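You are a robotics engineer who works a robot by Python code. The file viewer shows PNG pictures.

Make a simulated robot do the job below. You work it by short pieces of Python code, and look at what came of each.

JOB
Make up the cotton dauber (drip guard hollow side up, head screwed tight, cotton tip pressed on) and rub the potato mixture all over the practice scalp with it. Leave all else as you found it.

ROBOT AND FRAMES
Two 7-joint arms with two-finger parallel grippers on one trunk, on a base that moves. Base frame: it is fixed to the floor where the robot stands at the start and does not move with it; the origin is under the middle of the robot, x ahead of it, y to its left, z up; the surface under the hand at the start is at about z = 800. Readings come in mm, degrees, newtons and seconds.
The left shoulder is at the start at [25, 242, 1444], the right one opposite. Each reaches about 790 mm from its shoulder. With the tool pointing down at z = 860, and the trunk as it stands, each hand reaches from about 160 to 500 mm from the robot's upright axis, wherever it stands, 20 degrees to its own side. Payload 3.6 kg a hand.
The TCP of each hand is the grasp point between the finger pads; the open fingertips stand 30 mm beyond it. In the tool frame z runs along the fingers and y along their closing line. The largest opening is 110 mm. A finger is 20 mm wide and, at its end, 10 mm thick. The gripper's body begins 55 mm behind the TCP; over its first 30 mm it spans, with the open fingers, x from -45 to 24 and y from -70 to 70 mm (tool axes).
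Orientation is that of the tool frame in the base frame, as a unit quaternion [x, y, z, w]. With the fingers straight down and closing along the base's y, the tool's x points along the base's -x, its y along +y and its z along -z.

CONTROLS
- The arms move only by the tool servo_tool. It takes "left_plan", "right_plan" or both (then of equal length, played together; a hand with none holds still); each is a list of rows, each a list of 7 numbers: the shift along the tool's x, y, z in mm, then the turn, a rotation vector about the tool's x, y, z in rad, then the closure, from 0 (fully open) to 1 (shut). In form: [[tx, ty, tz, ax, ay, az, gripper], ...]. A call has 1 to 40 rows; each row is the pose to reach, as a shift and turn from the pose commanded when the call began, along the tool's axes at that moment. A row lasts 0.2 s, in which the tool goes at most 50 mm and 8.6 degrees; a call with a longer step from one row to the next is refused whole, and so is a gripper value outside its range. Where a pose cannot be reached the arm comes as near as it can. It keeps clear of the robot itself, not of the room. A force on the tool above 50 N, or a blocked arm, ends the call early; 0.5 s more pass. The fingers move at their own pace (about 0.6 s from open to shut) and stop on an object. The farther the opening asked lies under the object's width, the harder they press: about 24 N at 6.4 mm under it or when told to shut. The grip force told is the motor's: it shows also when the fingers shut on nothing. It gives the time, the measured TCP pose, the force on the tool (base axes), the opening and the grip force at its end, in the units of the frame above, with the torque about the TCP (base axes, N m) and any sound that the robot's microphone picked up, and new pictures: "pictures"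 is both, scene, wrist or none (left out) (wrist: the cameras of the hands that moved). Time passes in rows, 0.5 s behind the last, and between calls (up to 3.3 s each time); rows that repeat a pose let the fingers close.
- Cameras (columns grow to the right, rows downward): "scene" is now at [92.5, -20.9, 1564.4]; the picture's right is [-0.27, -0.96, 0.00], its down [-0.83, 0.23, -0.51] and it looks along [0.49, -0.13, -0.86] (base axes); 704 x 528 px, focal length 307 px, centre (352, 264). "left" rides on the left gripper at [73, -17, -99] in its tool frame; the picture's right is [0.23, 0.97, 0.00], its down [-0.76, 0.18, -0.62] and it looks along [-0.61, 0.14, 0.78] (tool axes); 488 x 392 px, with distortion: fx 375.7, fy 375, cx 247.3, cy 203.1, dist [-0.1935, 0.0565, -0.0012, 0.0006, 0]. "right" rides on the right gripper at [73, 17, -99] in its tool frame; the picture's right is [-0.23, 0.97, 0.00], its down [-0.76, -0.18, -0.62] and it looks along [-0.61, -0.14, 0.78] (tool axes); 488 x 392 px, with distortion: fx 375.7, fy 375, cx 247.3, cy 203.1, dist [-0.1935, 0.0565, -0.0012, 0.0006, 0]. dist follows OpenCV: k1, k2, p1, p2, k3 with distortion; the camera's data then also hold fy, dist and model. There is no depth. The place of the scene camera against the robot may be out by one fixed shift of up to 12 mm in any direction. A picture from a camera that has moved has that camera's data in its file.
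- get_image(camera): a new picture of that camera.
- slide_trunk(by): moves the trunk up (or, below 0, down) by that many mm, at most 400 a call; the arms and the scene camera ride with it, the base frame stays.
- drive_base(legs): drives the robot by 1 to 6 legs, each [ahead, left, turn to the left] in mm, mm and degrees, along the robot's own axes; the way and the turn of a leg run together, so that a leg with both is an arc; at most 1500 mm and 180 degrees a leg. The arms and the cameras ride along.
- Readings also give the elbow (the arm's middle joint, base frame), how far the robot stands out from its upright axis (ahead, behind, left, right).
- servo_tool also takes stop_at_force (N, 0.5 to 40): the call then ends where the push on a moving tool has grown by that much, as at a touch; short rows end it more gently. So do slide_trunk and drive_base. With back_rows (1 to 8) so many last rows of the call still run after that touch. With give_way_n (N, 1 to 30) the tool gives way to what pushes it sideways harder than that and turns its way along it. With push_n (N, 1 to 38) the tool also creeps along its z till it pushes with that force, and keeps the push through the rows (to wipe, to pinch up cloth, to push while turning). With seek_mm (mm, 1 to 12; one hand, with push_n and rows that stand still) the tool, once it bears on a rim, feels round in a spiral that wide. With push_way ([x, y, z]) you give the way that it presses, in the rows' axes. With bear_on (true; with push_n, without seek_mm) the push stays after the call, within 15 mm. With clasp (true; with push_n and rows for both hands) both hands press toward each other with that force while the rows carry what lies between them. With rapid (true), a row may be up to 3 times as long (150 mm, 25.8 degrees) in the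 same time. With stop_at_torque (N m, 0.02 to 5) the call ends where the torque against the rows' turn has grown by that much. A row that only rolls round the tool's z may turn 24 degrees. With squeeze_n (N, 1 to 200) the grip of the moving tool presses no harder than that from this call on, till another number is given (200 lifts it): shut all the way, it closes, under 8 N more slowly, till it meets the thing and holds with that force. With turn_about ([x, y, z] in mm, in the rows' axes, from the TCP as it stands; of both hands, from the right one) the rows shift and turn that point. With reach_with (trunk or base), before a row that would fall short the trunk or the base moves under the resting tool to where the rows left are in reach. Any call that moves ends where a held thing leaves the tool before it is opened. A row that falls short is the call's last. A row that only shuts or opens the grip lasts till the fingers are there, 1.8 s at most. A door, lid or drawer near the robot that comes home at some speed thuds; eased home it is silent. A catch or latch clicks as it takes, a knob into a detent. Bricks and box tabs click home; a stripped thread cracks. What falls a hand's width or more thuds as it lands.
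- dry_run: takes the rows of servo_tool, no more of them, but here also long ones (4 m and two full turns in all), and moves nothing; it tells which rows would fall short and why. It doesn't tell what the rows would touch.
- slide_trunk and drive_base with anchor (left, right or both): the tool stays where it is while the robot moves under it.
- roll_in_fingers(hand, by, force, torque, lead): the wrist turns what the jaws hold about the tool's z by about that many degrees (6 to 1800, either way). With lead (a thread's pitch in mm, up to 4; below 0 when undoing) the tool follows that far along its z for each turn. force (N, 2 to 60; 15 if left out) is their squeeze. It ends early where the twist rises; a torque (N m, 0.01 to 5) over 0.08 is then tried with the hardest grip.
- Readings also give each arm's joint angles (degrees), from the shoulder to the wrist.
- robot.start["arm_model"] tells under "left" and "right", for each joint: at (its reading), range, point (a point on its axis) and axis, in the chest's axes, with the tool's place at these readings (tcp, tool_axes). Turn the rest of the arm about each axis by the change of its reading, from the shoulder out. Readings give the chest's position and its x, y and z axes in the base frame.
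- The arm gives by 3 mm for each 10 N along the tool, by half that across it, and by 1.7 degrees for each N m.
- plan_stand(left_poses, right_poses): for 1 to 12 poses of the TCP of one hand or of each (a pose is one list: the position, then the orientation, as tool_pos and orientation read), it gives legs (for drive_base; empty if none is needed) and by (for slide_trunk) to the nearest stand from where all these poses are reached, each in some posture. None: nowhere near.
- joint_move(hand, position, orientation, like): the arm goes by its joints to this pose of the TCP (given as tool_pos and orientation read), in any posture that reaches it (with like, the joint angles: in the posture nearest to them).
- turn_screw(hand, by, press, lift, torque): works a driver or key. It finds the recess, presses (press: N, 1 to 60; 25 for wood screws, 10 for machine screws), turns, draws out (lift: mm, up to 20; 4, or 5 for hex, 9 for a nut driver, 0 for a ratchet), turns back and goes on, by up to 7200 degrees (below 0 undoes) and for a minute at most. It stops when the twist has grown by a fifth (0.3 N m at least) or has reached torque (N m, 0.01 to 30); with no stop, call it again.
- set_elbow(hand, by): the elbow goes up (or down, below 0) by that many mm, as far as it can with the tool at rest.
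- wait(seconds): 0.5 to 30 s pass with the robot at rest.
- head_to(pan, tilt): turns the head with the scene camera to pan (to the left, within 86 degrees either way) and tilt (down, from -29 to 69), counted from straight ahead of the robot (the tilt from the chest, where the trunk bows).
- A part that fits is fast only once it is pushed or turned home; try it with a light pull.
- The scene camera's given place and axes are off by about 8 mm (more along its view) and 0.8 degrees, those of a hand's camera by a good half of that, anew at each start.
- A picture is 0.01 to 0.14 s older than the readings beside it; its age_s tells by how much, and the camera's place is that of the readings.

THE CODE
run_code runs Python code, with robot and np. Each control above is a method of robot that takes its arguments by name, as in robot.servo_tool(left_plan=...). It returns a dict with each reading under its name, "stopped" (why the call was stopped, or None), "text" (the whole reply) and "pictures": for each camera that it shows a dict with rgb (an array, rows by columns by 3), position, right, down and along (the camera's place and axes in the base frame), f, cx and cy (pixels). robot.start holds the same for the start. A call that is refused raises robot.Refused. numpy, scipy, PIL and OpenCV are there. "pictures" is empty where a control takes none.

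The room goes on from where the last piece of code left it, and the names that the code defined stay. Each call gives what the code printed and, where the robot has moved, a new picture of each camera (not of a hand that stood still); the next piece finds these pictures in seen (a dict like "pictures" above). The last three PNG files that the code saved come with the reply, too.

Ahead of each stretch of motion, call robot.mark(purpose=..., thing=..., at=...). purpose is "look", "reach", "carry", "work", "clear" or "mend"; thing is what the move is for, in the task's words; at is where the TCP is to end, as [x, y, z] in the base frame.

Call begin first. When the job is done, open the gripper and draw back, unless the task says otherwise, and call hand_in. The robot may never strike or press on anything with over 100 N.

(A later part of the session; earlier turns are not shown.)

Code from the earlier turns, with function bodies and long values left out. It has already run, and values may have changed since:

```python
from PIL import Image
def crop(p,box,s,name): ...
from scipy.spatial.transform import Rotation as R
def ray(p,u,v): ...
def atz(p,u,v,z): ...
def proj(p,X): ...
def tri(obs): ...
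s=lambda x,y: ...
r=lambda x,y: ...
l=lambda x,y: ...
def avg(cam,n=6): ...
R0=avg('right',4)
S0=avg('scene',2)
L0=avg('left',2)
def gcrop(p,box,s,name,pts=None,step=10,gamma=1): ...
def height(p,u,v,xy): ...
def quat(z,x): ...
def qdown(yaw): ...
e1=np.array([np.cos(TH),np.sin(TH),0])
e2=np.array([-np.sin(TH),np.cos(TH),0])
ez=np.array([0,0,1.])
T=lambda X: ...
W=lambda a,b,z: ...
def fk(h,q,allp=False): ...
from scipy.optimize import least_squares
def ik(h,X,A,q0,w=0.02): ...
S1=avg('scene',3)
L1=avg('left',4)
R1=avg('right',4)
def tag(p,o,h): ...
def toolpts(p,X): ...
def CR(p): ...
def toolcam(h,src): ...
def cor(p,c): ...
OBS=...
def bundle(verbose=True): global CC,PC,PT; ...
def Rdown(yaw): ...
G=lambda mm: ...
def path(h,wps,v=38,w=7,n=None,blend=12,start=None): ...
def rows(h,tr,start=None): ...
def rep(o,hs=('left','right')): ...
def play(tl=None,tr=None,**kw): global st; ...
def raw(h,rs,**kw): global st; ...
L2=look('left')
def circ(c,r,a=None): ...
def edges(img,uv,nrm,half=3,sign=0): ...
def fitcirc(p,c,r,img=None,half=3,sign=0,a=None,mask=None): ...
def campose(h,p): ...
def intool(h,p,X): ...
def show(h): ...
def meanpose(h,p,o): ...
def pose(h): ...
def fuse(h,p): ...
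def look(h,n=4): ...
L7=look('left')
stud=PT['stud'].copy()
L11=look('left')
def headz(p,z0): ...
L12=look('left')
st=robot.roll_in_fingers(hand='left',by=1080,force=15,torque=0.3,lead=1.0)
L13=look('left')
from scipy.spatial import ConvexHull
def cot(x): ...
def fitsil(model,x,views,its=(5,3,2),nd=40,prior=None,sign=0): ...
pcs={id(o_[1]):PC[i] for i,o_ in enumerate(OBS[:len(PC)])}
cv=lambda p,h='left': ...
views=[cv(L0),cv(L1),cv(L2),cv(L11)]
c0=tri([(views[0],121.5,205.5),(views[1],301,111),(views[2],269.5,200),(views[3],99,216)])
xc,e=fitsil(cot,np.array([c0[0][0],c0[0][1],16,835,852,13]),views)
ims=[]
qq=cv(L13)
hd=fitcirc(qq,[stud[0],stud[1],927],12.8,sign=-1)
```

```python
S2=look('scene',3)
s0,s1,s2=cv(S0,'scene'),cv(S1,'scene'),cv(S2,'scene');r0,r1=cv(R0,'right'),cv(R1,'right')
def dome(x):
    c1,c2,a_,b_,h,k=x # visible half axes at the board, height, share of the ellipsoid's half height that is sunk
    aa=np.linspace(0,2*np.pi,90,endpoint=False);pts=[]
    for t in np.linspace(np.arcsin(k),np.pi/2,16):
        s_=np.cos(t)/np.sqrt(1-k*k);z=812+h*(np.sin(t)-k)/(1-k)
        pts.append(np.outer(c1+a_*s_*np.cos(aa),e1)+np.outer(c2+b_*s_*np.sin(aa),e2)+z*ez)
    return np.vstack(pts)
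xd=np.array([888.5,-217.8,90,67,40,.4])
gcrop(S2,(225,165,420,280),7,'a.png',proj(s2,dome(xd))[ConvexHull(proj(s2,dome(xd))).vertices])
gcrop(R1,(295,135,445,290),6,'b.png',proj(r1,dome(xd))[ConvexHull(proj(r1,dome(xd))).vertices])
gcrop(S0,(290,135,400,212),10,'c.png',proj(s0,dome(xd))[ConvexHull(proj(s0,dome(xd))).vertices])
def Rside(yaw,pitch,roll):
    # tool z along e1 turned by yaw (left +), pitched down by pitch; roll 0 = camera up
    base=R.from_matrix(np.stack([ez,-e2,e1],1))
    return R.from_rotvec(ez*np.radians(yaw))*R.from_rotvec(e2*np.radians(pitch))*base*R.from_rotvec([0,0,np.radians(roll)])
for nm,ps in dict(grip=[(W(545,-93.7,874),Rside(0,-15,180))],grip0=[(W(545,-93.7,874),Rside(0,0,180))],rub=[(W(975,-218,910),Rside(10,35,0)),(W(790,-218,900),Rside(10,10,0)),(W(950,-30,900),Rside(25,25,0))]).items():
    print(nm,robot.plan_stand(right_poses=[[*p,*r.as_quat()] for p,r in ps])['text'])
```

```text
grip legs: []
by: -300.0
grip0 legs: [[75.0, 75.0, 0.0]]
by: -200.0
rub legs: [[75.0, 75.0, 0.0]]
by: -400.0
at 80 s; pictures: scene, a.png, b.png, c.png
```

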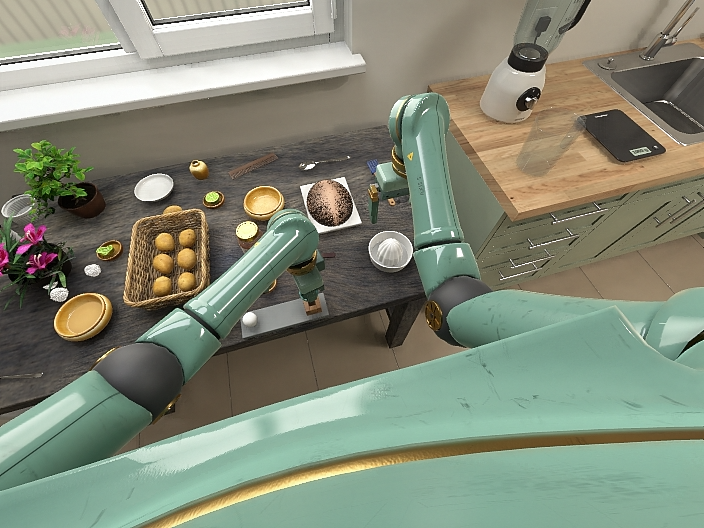

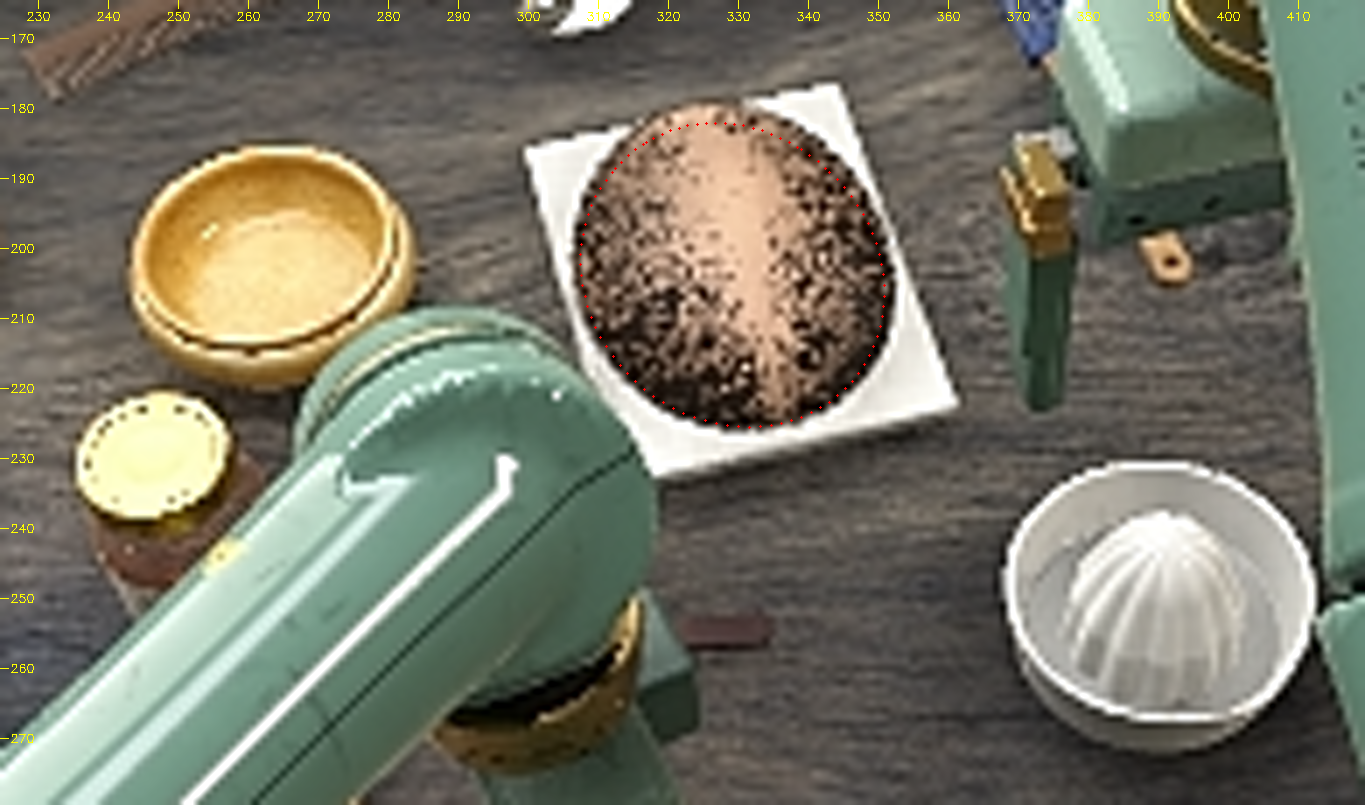

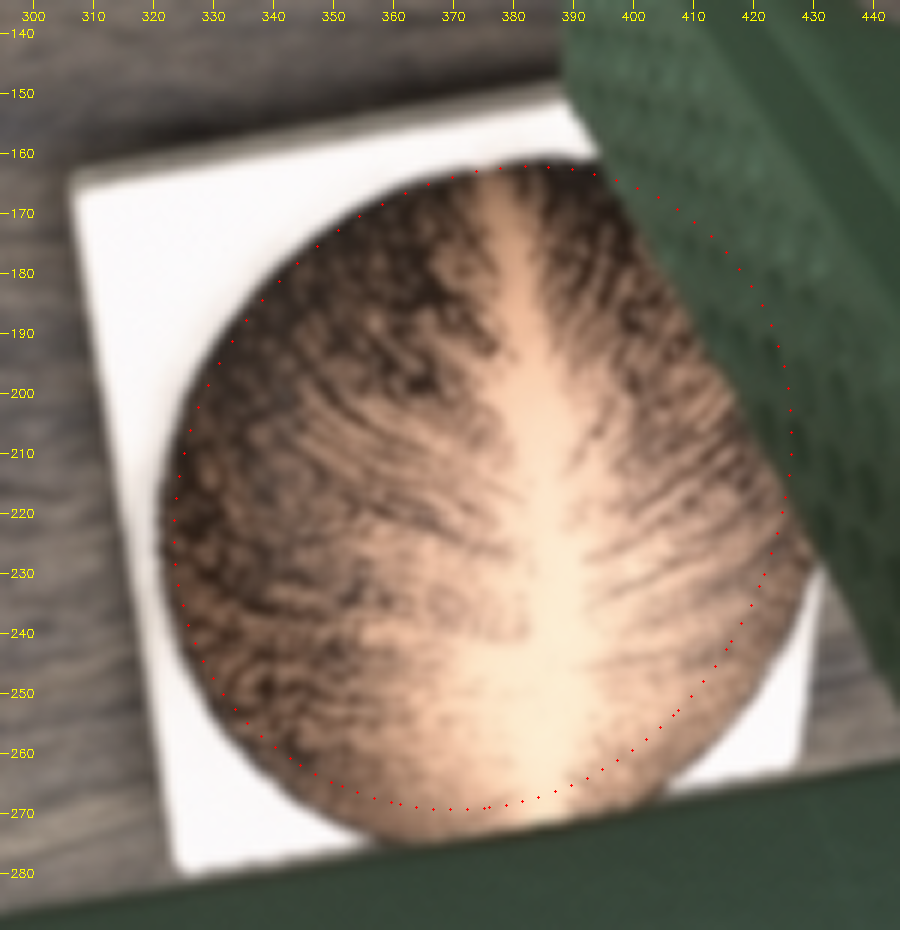

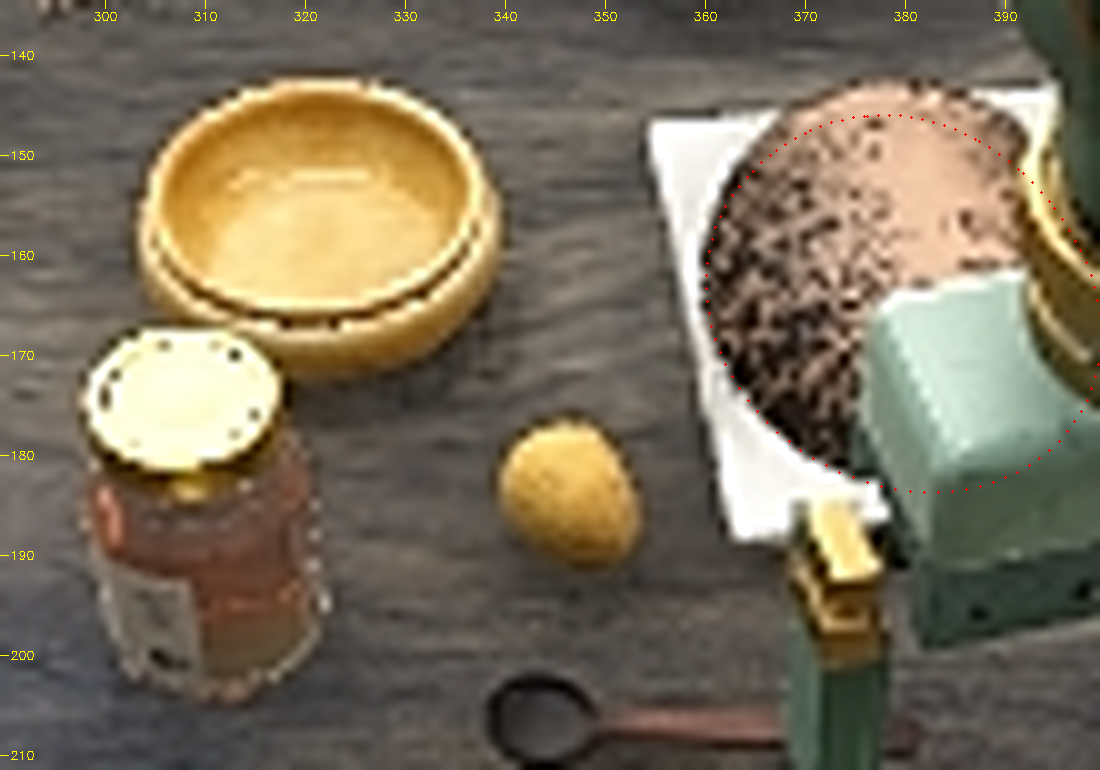

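```python
s0['mask']=lambda e:(e[:,0]<391)&~((e[:,0]>374)&(e[:,1]>160))
r1['mask']=lambda e:((e[:,0]-388)<(e[:,1]-150)*0.54-2)&(e[:,1]<274-(e[:,0]-355)*.16)
xd,e=fitsil(dome,np.array([888.5,-217.8,92,69,55,.4]),[s0,s1,r1],its=(3,2,1.5),nd=60,prior=lambda y:[(y[5]-.4)*2]);print('dome',xd,e)
print({k:T(PT[k]) for k in('sNL','sNR','sFR')})
for nm,ob in dict(bowl=[(s0,321,154),(s2,262.3,199.6)],jar=[(s0,307.7,174.3),(s2,246.4,229.6)],potato=[(s0,346.4,184),(s1,293.6,231),(r0,324,263.5),(cv(L1),132.5,246)],juicer=[(s2,390.3,249),(r1,240,73),(r0,113,197)]).items():
    X,er=tri(ob);print(nm,T(X),er)
    if nm=='bowl':bowl=X;print(fitcirc(s2,X,57,sign=-1,half=1.5),fitcirc(s0,X,57,sign=-1,half=1.5))
    if nm=='jar':jar=X;print(fitcirc(s2,X,29,sign=-1,half=2))
    if nm=='juicer':print(fitcirc(s2,X,60,sign=-1,half=2))
print('mix level',height(s1,264.5,205.5,bowl),height(s0,321.7,161.5,bowl))
ims=[]
for v,bx,sc in((s1,(295,170,365,240),8),(r1,(300,145,440,285),4)):
    uv=proj(v,dome(xd));gcrop(v,bx,sc,'a.png',uv[ConvexHull(uv).vertices]);ims.append(np.array(Image.open('a.png')))
Image.fromarray(np.hstack(ims)).save('a.png')
gcrop(S2,(30,270,140,360),8,'b.png')
print(st['text'])
```

```text
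dome [ 884.79 -218.2    88.12   69.84   53.35   -0.14] 0.22646107521575232
{'sNL': array([ 786.44, -141.33,  812.51]), 'sNR': array([ 786.61, -294.08,  812.52]), 'sFR': array([ 988.05, -294.76,  812.51])}
bowl [923.6  -21.52 851.03] [0.0, 0.0]
(array([ 913.87, -150.86,  851.03]), np.float64(56.12), np.float64(0.44), 48) (array([ 913.15, -150.34,  851.03]), np.float64(56.39), np.float64(0.42), 47)
jar [782.74  26.51 900.86] [0.1, 0.1]
(array([779.61, -82.41, 900.86]), np.float64(28.55), np.float64(0.32), 48)
potato [807.87 -91.14 816.96] [1.4, 1.1, 0.4, 2.3]
juicer [ 658.7  -339.42  832.46] [1.3, 0.3, 1.1]
(array([ 608.45, -429.18,  832.46]), np.float64(62.81), np.float64(0.38), 48)
mix level (np.float64(824.2282693869728), np.float64(0.008053801365559058)) (np.float64(819.2977722504522), np.float64(0.4395541448042284))
time: 79.9
left_tool_pos: [539.8, -171.2, 945.3]
left_orientation: [0.682, 0.732, 0.0, -0.003]
left_contact_force: [0.7, 0.0, 0.2]
left_mean force: [-0.36, 0.06, 0.35]
left_moment: [0.0, -0.03, -0.03]
left_opening: 38.6
left_gripper_force: 0.0
left_joint angles: [33.2, -3.3, -55.2, 61.5, 56.2, -102.0, 2.4]
left_elbow: [373.5, 59.0, 1190.9]
right_tool_pos: [572.5, -407.4, 1069.4]
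right_orientation: [0.069, 0.998, 0.0, 0.0]
right_contact_force: [0.7, 0.0, 0.2]
right_mean force: [0.38, -0.04, -0.09]
right_moment: [-0.03, -0.05, 0.01]
right_opening: 110.0
right_gripper_force: 0.0
right_joint angles: [27.2, -8.3, 8.3, 86.8, 109.5, 146.0, 113.1]
right_elbow: [303.5, -335.3, 1181.3]
trunk travel left (down, up): [-558.0, 206.0]
robot x, y, heading: [143.6, -110.3, -7.9]
stands out: [521.0, 319.0, 304.0, 305.0]
chest position: [150.2, -110.9, 1444.3]
chest axes: [[0.9903, -0.1382, -0.0137], [0.1382, 0.9904, 0.0001], [0.0136, -0.002, 0.9999]]
head pan, tilt: [-15.5, 59.6]
fingers rolled: 247.0
strokes: 5
stopped: it turns too hard, or the strokes slip, at about 0.28 N m
at 80 s; pictures: a.png, b.png
```

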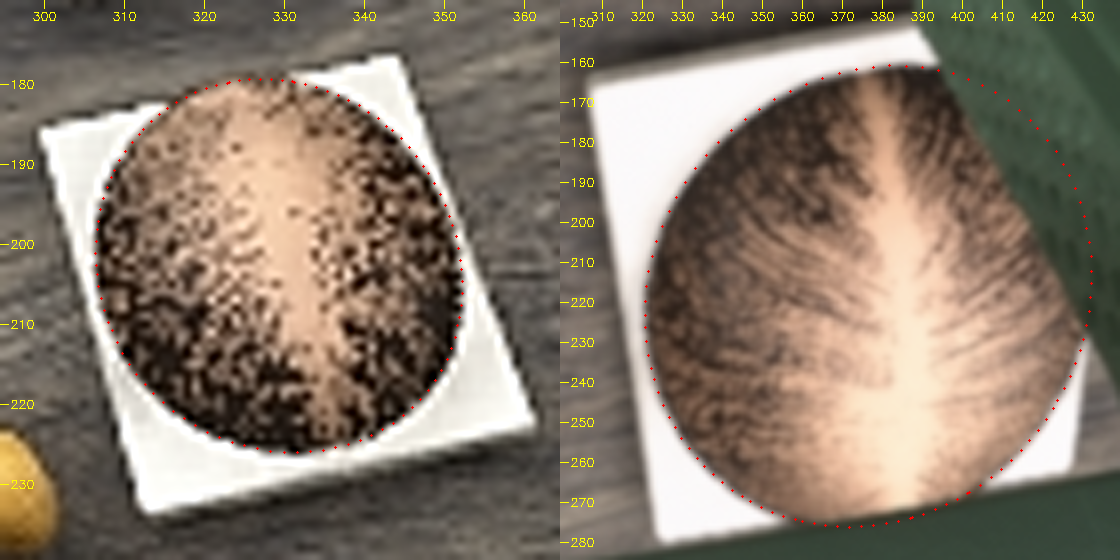

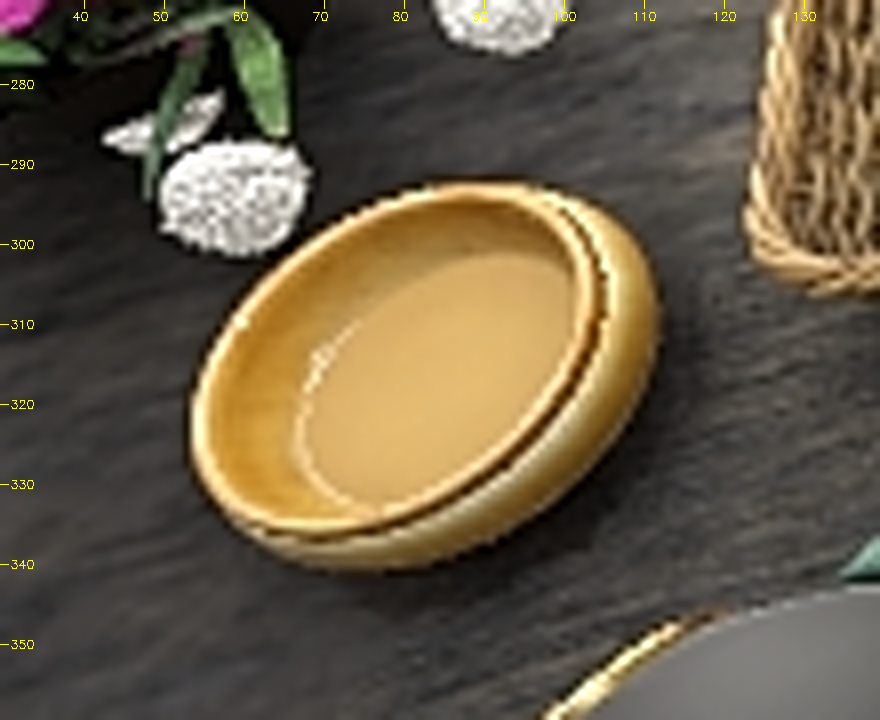

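```python
mb=atz(s2,79,314,850);print(T(mb),fitcirc(s2,mb,65,sign=-1,half=2))
sets=dict(grip=[(W(545,-93.7,874),Rside(0,-15,180))],grip0=[(W(545,-93.7,874),Rside(0,0,180))],pre=[(W(495,-93.7,865),Rside(0,-15,180))],
 rub=[(W(1000,-218,890),Rside(-20,40,0)),(W(780,-218,910),Rside(-20,15,0)),(W(885,-320,900),Rside(-20,20,20))],bowl=[(mb+[0,0,45],Rside(30,25,0))])
for nm in (['grip'],['grip0'],['pre'],['rub'],['bowl'],['rub','bowl'],['grip','rub','bowl']):
    print(nm,robot.plan_stand(left_poses=[[*p,*r.as_quat()] for k in nm for p,r in sets[k]])['text'])
```

```text
[681.72 456.64 850.  ] (array([741.15, 358.03, 850.  ]), np.float64(68.11), np.float64(1.77), 35)
['grip'] legs: []
by: -300.0
['grip0'] legs: []
by: -200.0
['pre'] legs: [[0.0, -75.0, 0.0]]
by: -200.0
['rub'] legs: [[150.0, -150.0, 0.0]]
by: -400.0
['bowl'] legs: []
by: -200.0
['rub', 'bowl'] legs: [[150.0, -150.0, 0.0]]
by: -400.0
['grip', 'rub', 'bowl'] legs: [[150.0, -150.0, 0.0], [0.0, 0.0, -15.0]]
by: -300.0
at 80 s; pictures: scene
```

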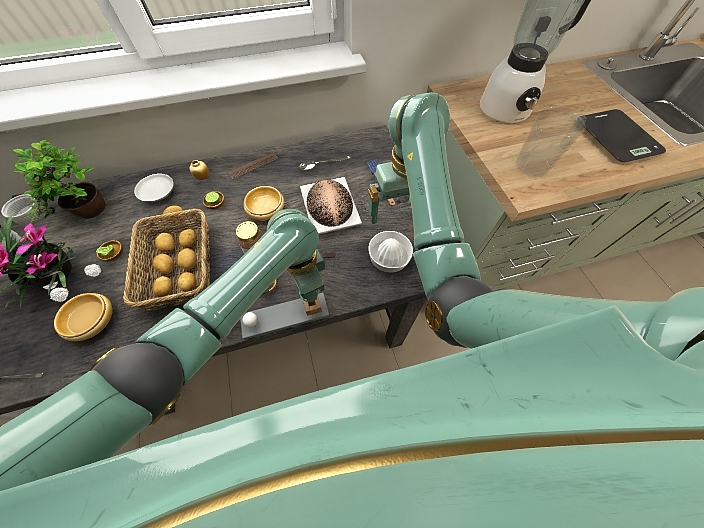

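```python
print('timer',T(tri([(cv(L0),182,250),(cv(L1),376,160)])[0]))
a,b=pose('left')
cp=np.array([xc[0],xc[1],852.])
robot.mark(purpose="reach",thing="cotton tip",at=cp.tolist())
Rc=Rdown(-65)
play(tl=path('left',[(a+[0,0,40],b,G(42)),(np.array([a[0]+8,a[1]+70,982]),Rdown(-72),G(48)),(cp+[0,0,90],Rc,G(50)),(cp+[0,0,36],Rc,G(50))],v=30,blend=10))
a,b=show('left')
L14=look('left');q=cv(L14)
xc2,e=fitsil(cot,xc.copy(),[cv(L0),cv(L1),cv(L2),cv(L11),q,q],its=(3,2));print(xc2,e,xc)
uv=proj(q,cot(xc2));gcrop(L14,(160,50,320,220),6,'a.png',uv[ConvexHull(uv).vertices],gamma=1.6)
```

```text
timer [584.11 146.67 854.4 ]
t 82.4 stopped None
left T [564.36  64.88 889.5 ] z [   0.    0. -100.] x [-0.42  0.91  0.  ] F [0.5, -0.9, 0.0] M [-0.01, -0.01, 0.01] open 50.8 0.0 q [25.7, 14.1, -46.8, 66.3, 54.9, -90.7, -3.8]
  > left joints allow a turn about the tool's z of: [180.0, -170.0]
left pose [564.76  65.2  889.08] z [  0.1   0.  -57.3] x [-0.42  0.91 -0.  ]
[566.56 -14.71  17.57 828.17 849.83  14.25] 0.5932324959850064 [567.13 -14.98  17.18 831.03 849.32  14.71]
at 82 s; pictures: scene, left, a.png
```

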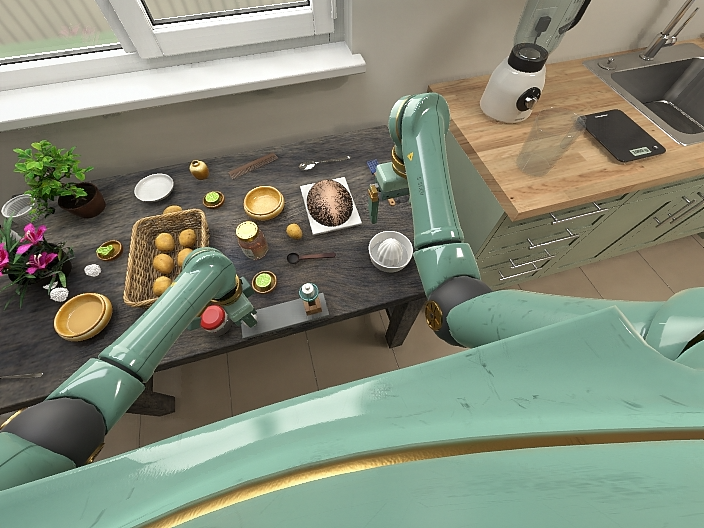

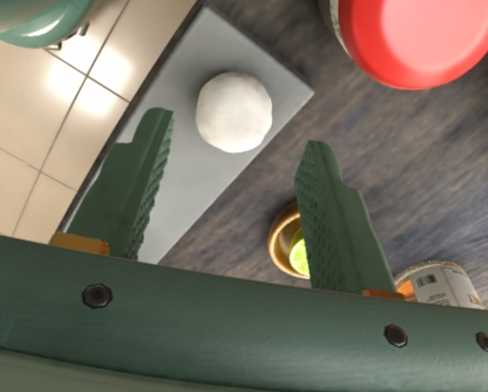

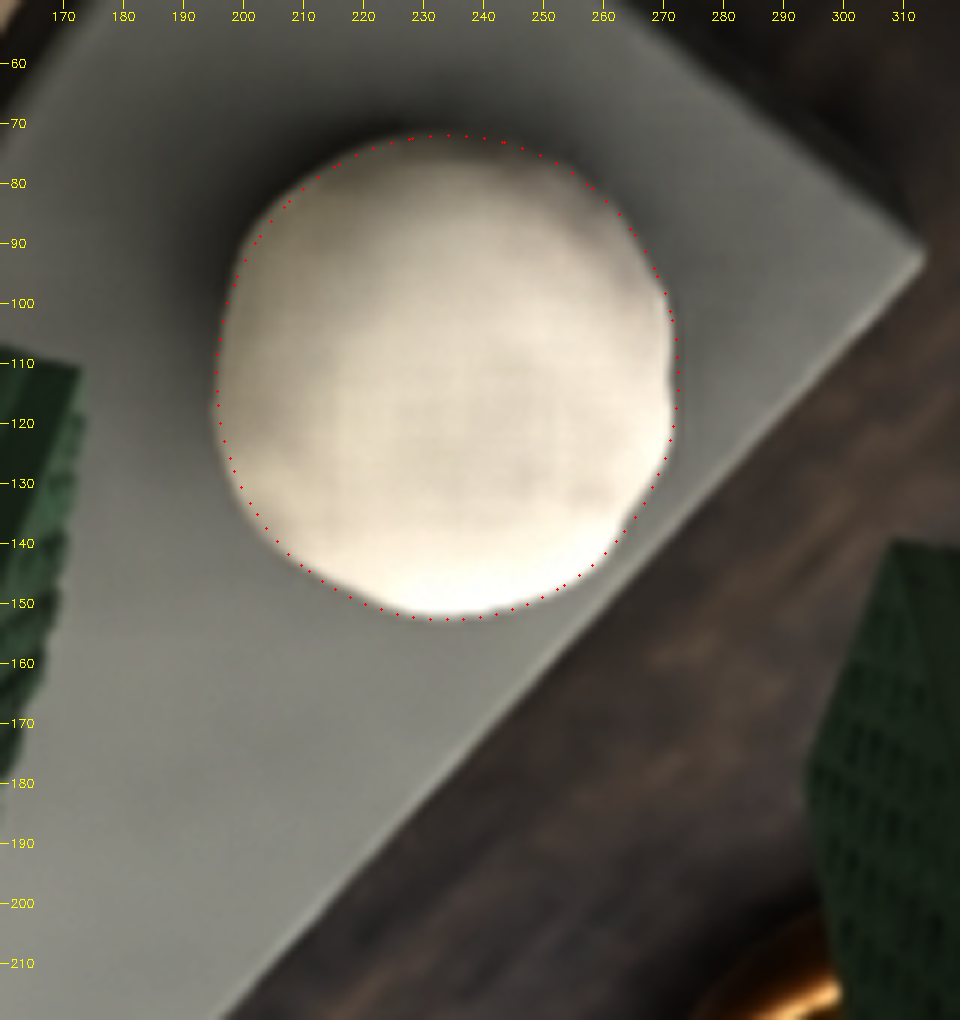

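```python
play(tl=path('left',[(W(563.8,64.6,852),Rc,G(50))],v=12),stop_at_force=4)
raw('left',[[0,0,0,0,0,0,1]],squeeze_n=200)
a,b=show('left');grip_c=a.copy();print('cotton base in tool',b.inv().apply(np.array([*xc2[:2],815.5])-a))
L15=look('left')
peg=W(558.6,-93.6,938)
robot.mark(purpose="carry",thing="cotton tip",at=[peg[0],peg[1],964])
Rp=Rdown(0)
near=np.array([*peg[:2],988.])-Rp.apply([22,0,0])
play(tl=path('left',[(a+[0,0,40],Rdown(-60),1),(W(575,10,988),Rdown(-25),1),(near,Rp,1)],v=30,blend=14))
a,b=show('left')
L16=look('left');q=cv(L16)
hd=fitcirc(q,[peg[0],peg[1],927],12.8,sign=-1);print('head now',hd,T(hd[0]))
gcrop(L16,(160,30,320,220),6,'a.png',proj(q,np.vstack([circ(hd[0],hd[1]),circ(peg,3.5)])),gamma=1.6)
```

```text
t 84.3 stopped None
left T [564.17  64.85 851.5 ] z [   0.27    0.08 -100.  ] x [-0.42  0.91 -0.  ] F [-0.6, -0.1, 0.2] M [0.01, 0.02, 0.02] open 50.8 0.0 q [27.0, 10.6, -48.5, 54.6, 51.1, -80.2, -10.1]
  > left joints allow a turn about the tool's z of: [170.0, -190.0]
t 85.2 stopped None
left T [563.88  63.29 852.  ] z [   0.    0. -100.] x [-0.42  0.91  0.  ] F [-0.2, -0.9, 0.8] M [-0.01, -0.03, 0.01] open 31.6 24.9 q [27.1, 10.5, -48.5, 54.3, 51.2, -80.2, -10.2]
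  > left_mean force: [-0.18, -0.26, -0.22]
  > right_mean force: [-0.01, -0.14, -0.03]
  > left joints allow a turn about the tool's z of: [170.0, -190.0]
left pose [564.03  63.08 852.02] z [  0.08  -0.01 -57.3 ] x [-0.42  0.91 -0.  ]
cotton base in tool [ 1.51 -0.38 36.52]
t 88.1 stopped None
left T [581.2  -93.02 988.9 ] z [  -0.03    0.4  -100.  ] x [-1.  0.  0.] F [0.3, -0.1, 0.3] M [0.01, -0.02, -0.04] open 31.6 24.1 q [29.1, -10.5, -36.5, 65.1, 46.9, -115.2, 75.6]
  > left joints allow a turn about the tool's z of: [260.0, 0.0]
left pose [580.21 -93.27 988.04] z [  0.01   0.2  -57.3 ] x [-1.  0. -0.]
head now (array([ 540.69, -170.59,  927.  ]), np.float64(12.81), np.float64(0.12), 48) [559.17 -93.68 927.  ]
at 88 s; pictures: scene, left, a.png
```

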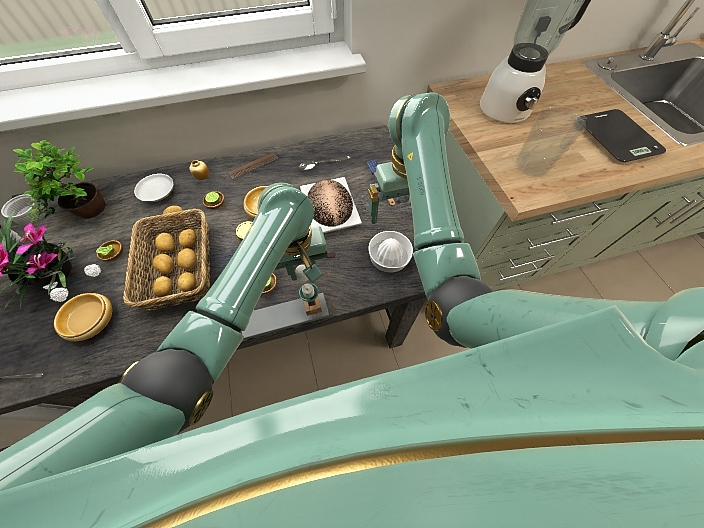

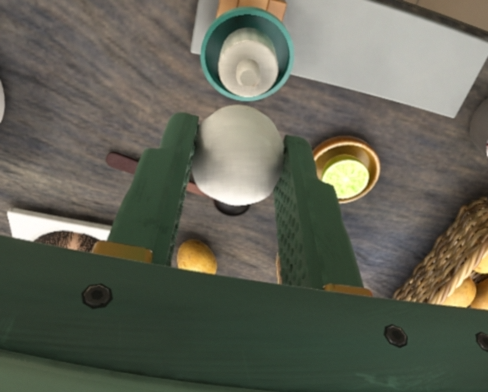

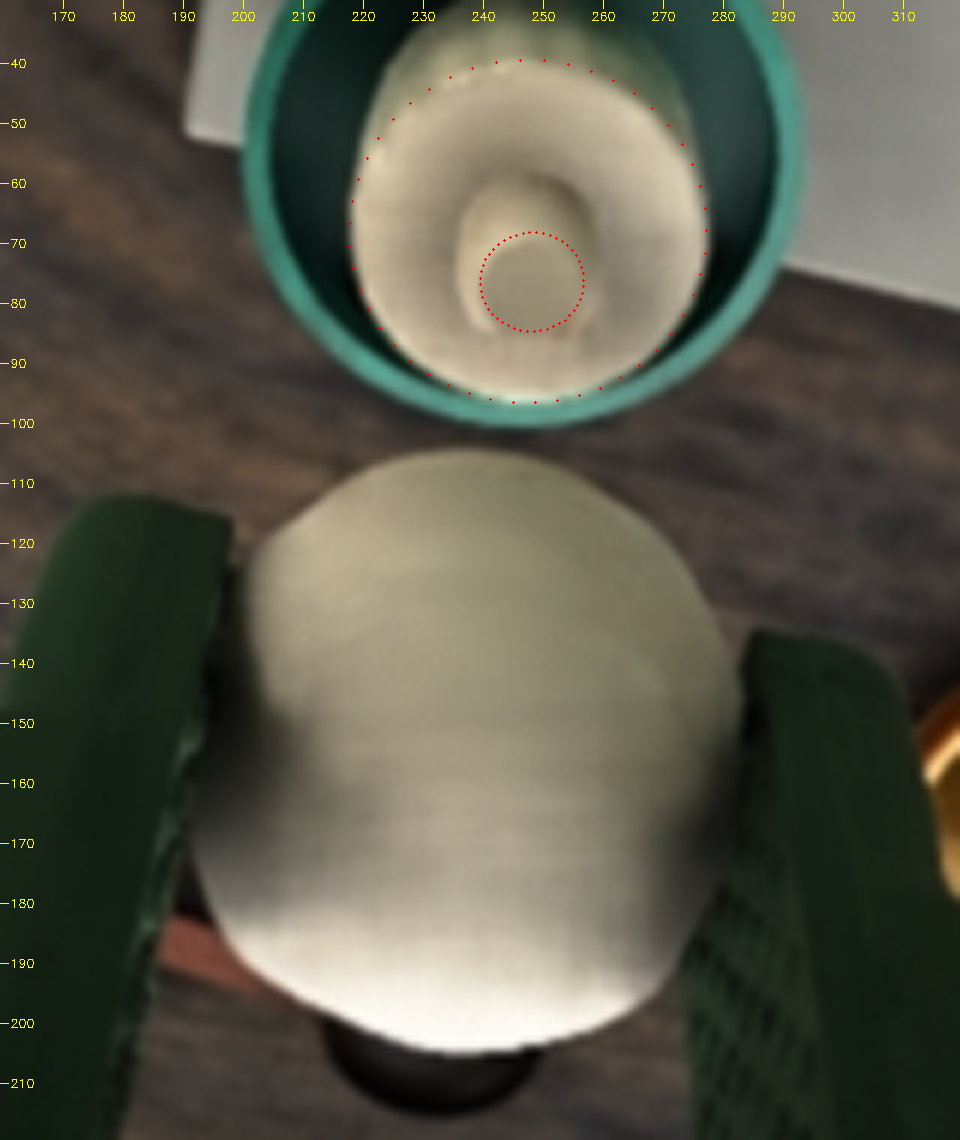

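```python
dz=a[2]-grip_c[2]
y,e=fitsil(lambda y:cot([y[0],y[1],*xc2[2:]])+[0,0,dz],a[:2].copy(),[q],its=(4,2));c_t=intool('left',L16,[*y,a[2]-30]);print(c_t,e)
p_t=intool('left',L16,hd[0]);print(p_t)
d=p_t-[(c_t[0]+0.8)/2,0,0]
rs=[[d[0]*f,d[1]*f,z,0,0,0,1] for f,z in ((.15,.5),(.37,2),(.59,3.5),(.8,5.5),(.94,7.5),(1,9.5))]+[[d[0],d[1],z,0,0,0,1] for z in np.arange(11,27,1.5)]
raw('left',rs,stop_at_force=4)
a,b=show('left');print('cotton base - head top',T(a+b.apply([.8,0,36.5])-hd[0]))
L17=look('left');gcrop(L17,(160,30,320,220),5,'a.png')
```

```text
[ 0.24  0.27 30.  ] 0.6018493118094312
[21.05 -0.71 61.04]
t 91.4 stopped stopped in row 14 (left hand): the force on the tool changed by as much as was asked; the commanded pose now lies on the row's line, as far along as the tool got
left T [560.83 -93.96 970.  ] z [   0.    0. -100.] x [-1.    0.01  0.  ] F [0.5, 0.0, 1.0] M [0.0, -0.03, 0.01] open 31.6 23.8 q [25.7, -9.6, -38.2, 67.0, 45.0, -112.8, 75.5]
  > left joints allow a turn about the tool's z of: [260.0, 0.0]
  > stopped in row 14 (left hand): the force on the tool changed by as much as was asked; the commanded pose now lies on the row's line, as far along as the tool got
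left pose [559.9  -94.21 969.85] z [ -0.01   0.03 -57.3 ] x [-1.    0.01  0.  ]
cotton base - head top [-0.07 -0.5   6.35]
at 92 s; pictures: scene, left, a.png
```

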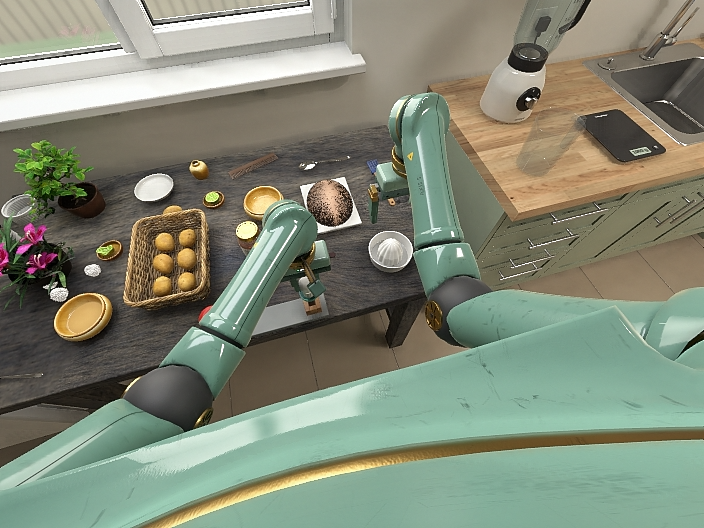

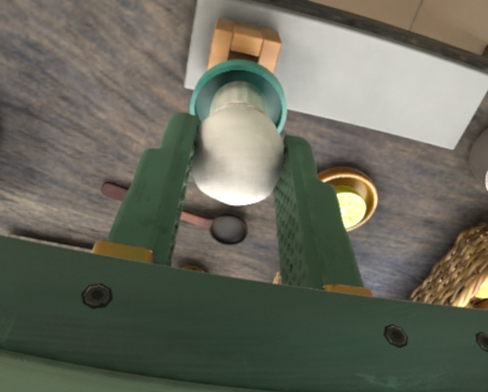

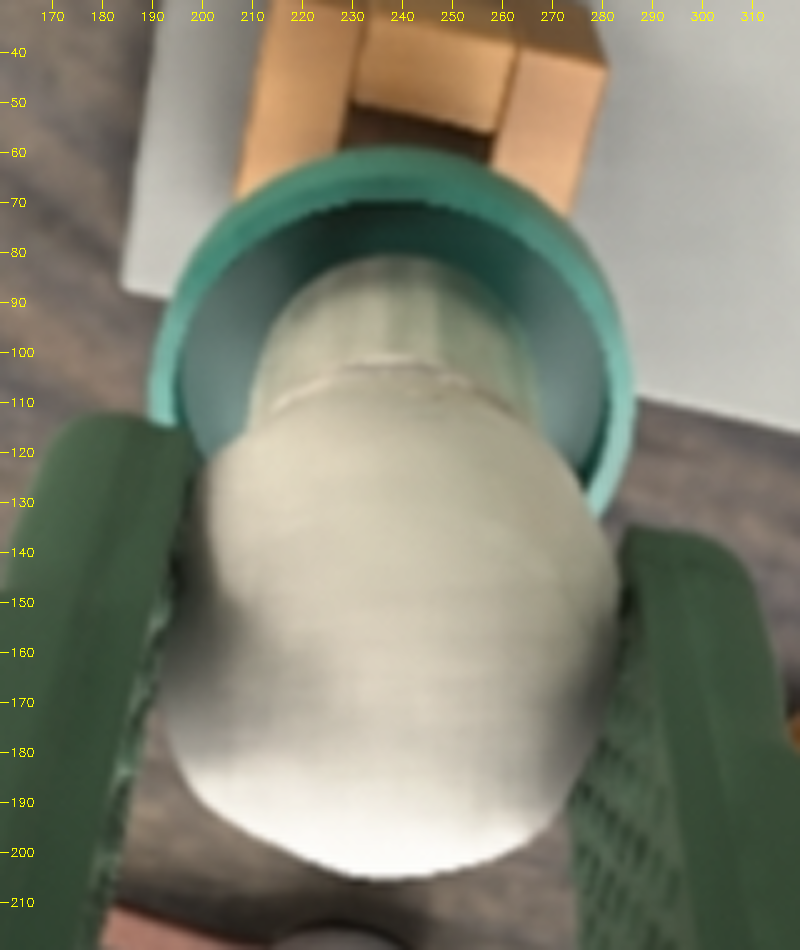

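```python
robot.mark(purpose="work",thing="cotton tip",at=[hd[0][0],hd[0][1],963.5])
raw('left',[[0,0,z,0,0,0,1] for z in np.arange(1,16.1,1)],stop_at_force=24)
a,b=show('left');print('cotton base - head top',T(a+b.apply([.8,0,36.5])-hd[0]))
L18=look('left');gcrop(L18,(160,30,320,220),5,'a.png')
```

```text
t 95.1 stopped None
left T [560.95 -94.05 964.1 ] z [   0.39    0.23 -100.  ] x [-1.  0. -0.] F [-0.9, 3.2, 22.9] M [0.15, 0.05, -0.01] open 31.6 23.6 q [26.2, -9.6, -38.8, 64.9, 44.1, -110.3, 74.4]
  > left joints allow a turn about the tool's z of: [260.0, 0.0]
  > heard: snap
left pose [561.15 -94.04 963.31] z [  0.23   0.11 -57.3 ] x [-1.    0.01 -0.  ]
cotton base - head top [ 1.33 -0.29 -0.19]
at 95 s; pictures: scene, left, a.png
```

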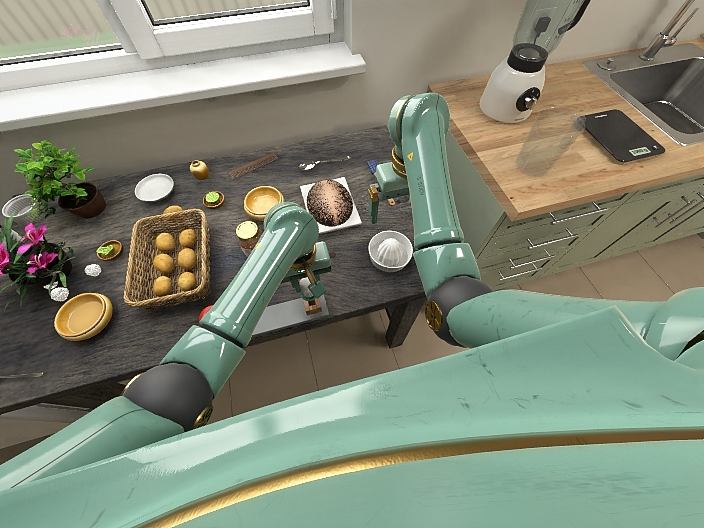

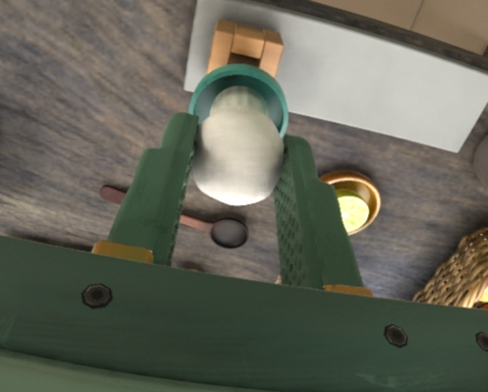

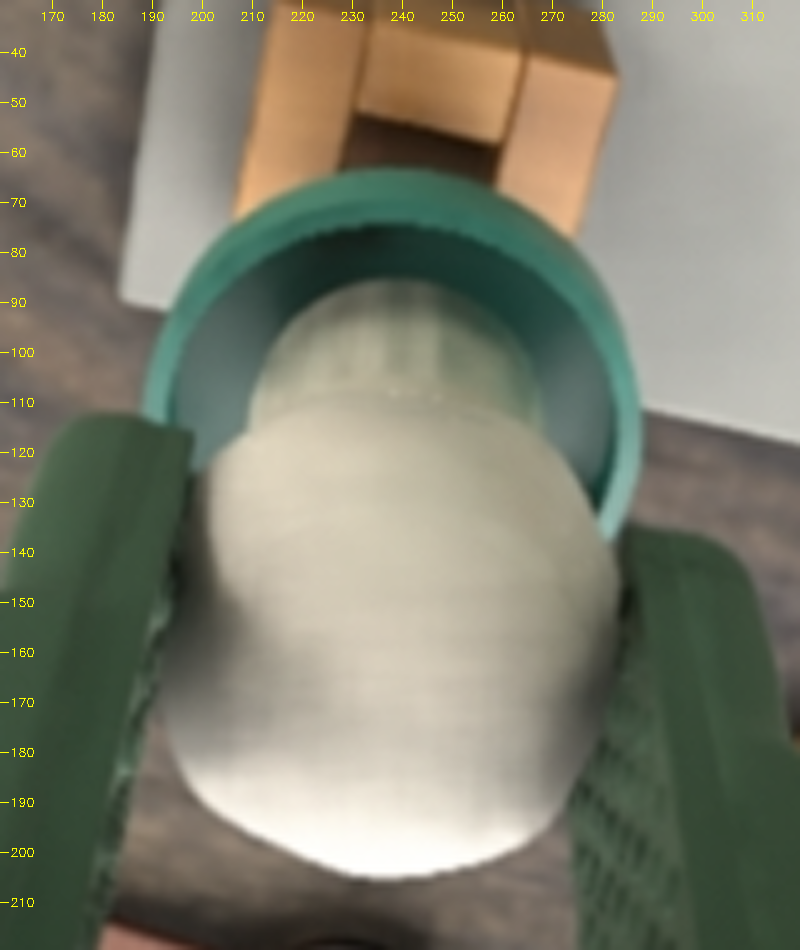

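```python
raw('left',[[0,0,-z,0,0,0,1] for z in (3,7,10,13,16)])
a,b=show('left')
L19=look('left');gcrop(L19,(160,30,320,220),5,'b.png')
Image.fromarray(np.hstack([np.array(Image.open('a.png')),np.array(Image.open('b.png'))])).save('a.png')
import os;os.remove('b.png')
```

```text
t 96.3 stopped None
left T [559.46 -94.26 969.3 ] z [  -0.01    0.2  -100.  ] x [-1.  0.  0.] F [0.6, 0.5, -1.0] M [0.02, 0.01, 0.03] open 31.6 22.9 q [25.6, -9.7, -37.9, 66.8, 44.8, -112.8, 75.2]
  > left joints allow a turn about the tool's z of: [260.0, 0.0]
left pose [559.76 -93.93 969.53] z [  0.02   0.09 -57.3 ] x [-1.    0.01 -0.  ]
at 96 s; pictures: scene, left, a.png
```

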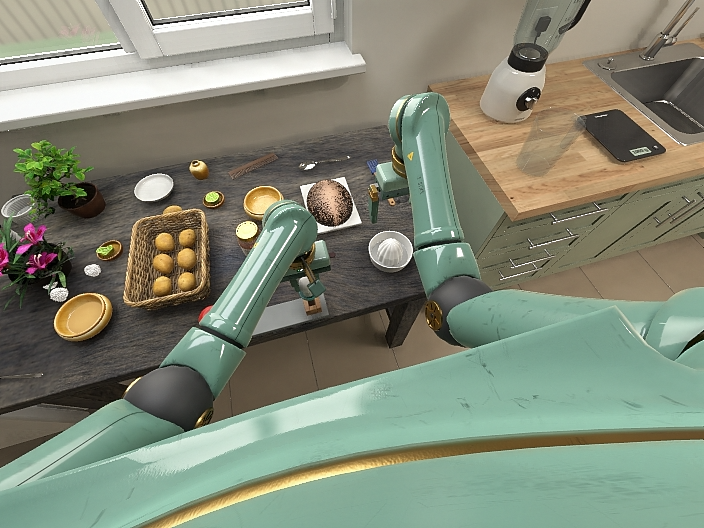

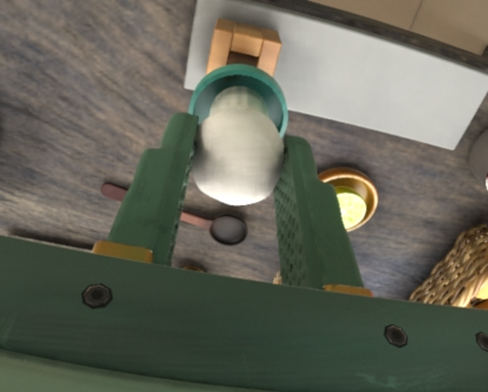

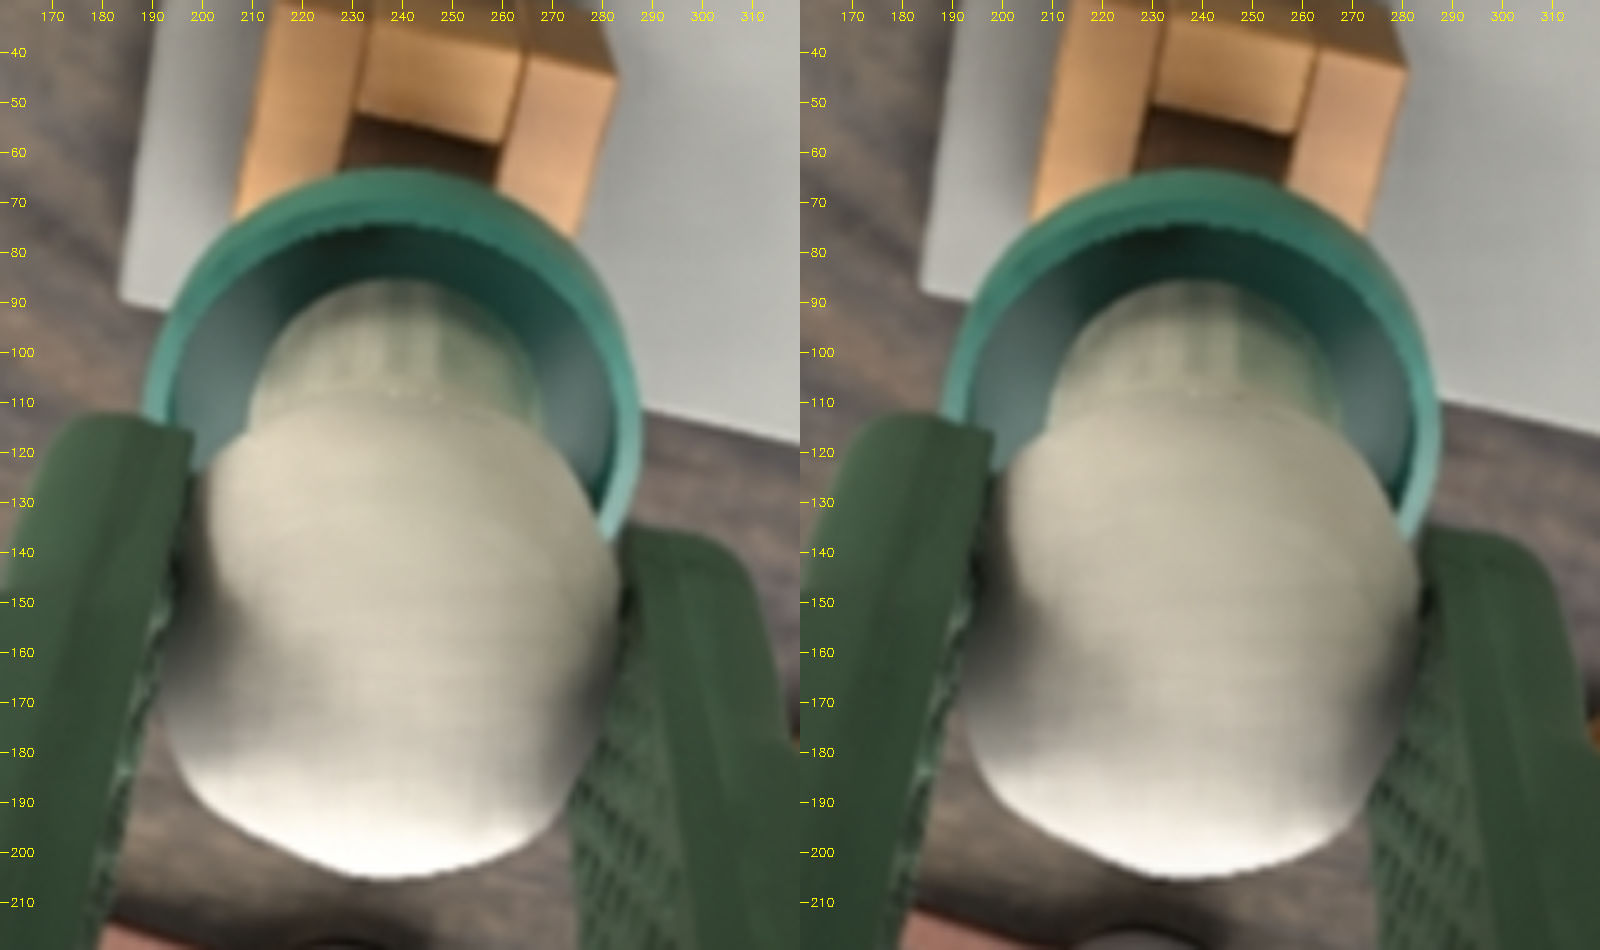

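```python
robot.mark(purpose="clear",thing="cotton tip",at=(a-[0,0,6]).tolist())
raw('left',[[0,0,2.5,0,0,0,1],[0,0,5,0,0,0,1],[0,0,6,0,0,0,1],[0,0,6,0,0,0,1],[0,0,6,0,0,0,G(52)]])
a,b=show('left')
L20=look('left')
ax=np.array([143.6,-110.3,0])
def wire(p,name,segs,s=3):
    pts=np.vstack([np.linspace(a,b,30) for a,b in segs]);X=pts-p['position'];ok=X@p['along']/np.linalg.norm(X,axis=1)>.55
    gcrop(p,(0,0,p['rgb'].shape[1],p['rgb'].shape[0]),s,name,proj(p,pts[ok]) if ok.any() else None,step=20)
segs=[(ax+W(d,0,200),ax+W(d,0,1100)) for d in (0,100,200)]+[(ax+W(0,0,z),ax+W(200,0,z)) for z in (400,600,800)]
wire(cv(L11),'a.png',segs,2);wire(cv(L7),'b.png',segs,2)
gcrop(S2,(0,280,470,470),3,'c.png',step=20,gamma=.6)
```

```text
t 97.6 stopped None
left T [560.23 -93.95 963.3 ] z [  -0.03    0.4  -100.  ] x [-1.  0.  0.] F [0.3, -0.2, 0.3] M [0.01, 0.03, 0.0] open 51.7 0.1 q [25.8, -9.7, -38.4, 65.5, 44.2, -111.0, 74.6]
  > left_mean force: [0.37, 0.3, 0.17]
  > right_mean force: [0.13, 0.01, -0.08]
  > left joints allow a turn about the tool's z of: [260.0, 0.0]
left pose [559.48 -94.52 962.89] z [ -0.02   0.16 -57.3 ] x [-1.  0.  0.]
at 98 s; pictures: scene, left, a.png, b.png, c.png
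```

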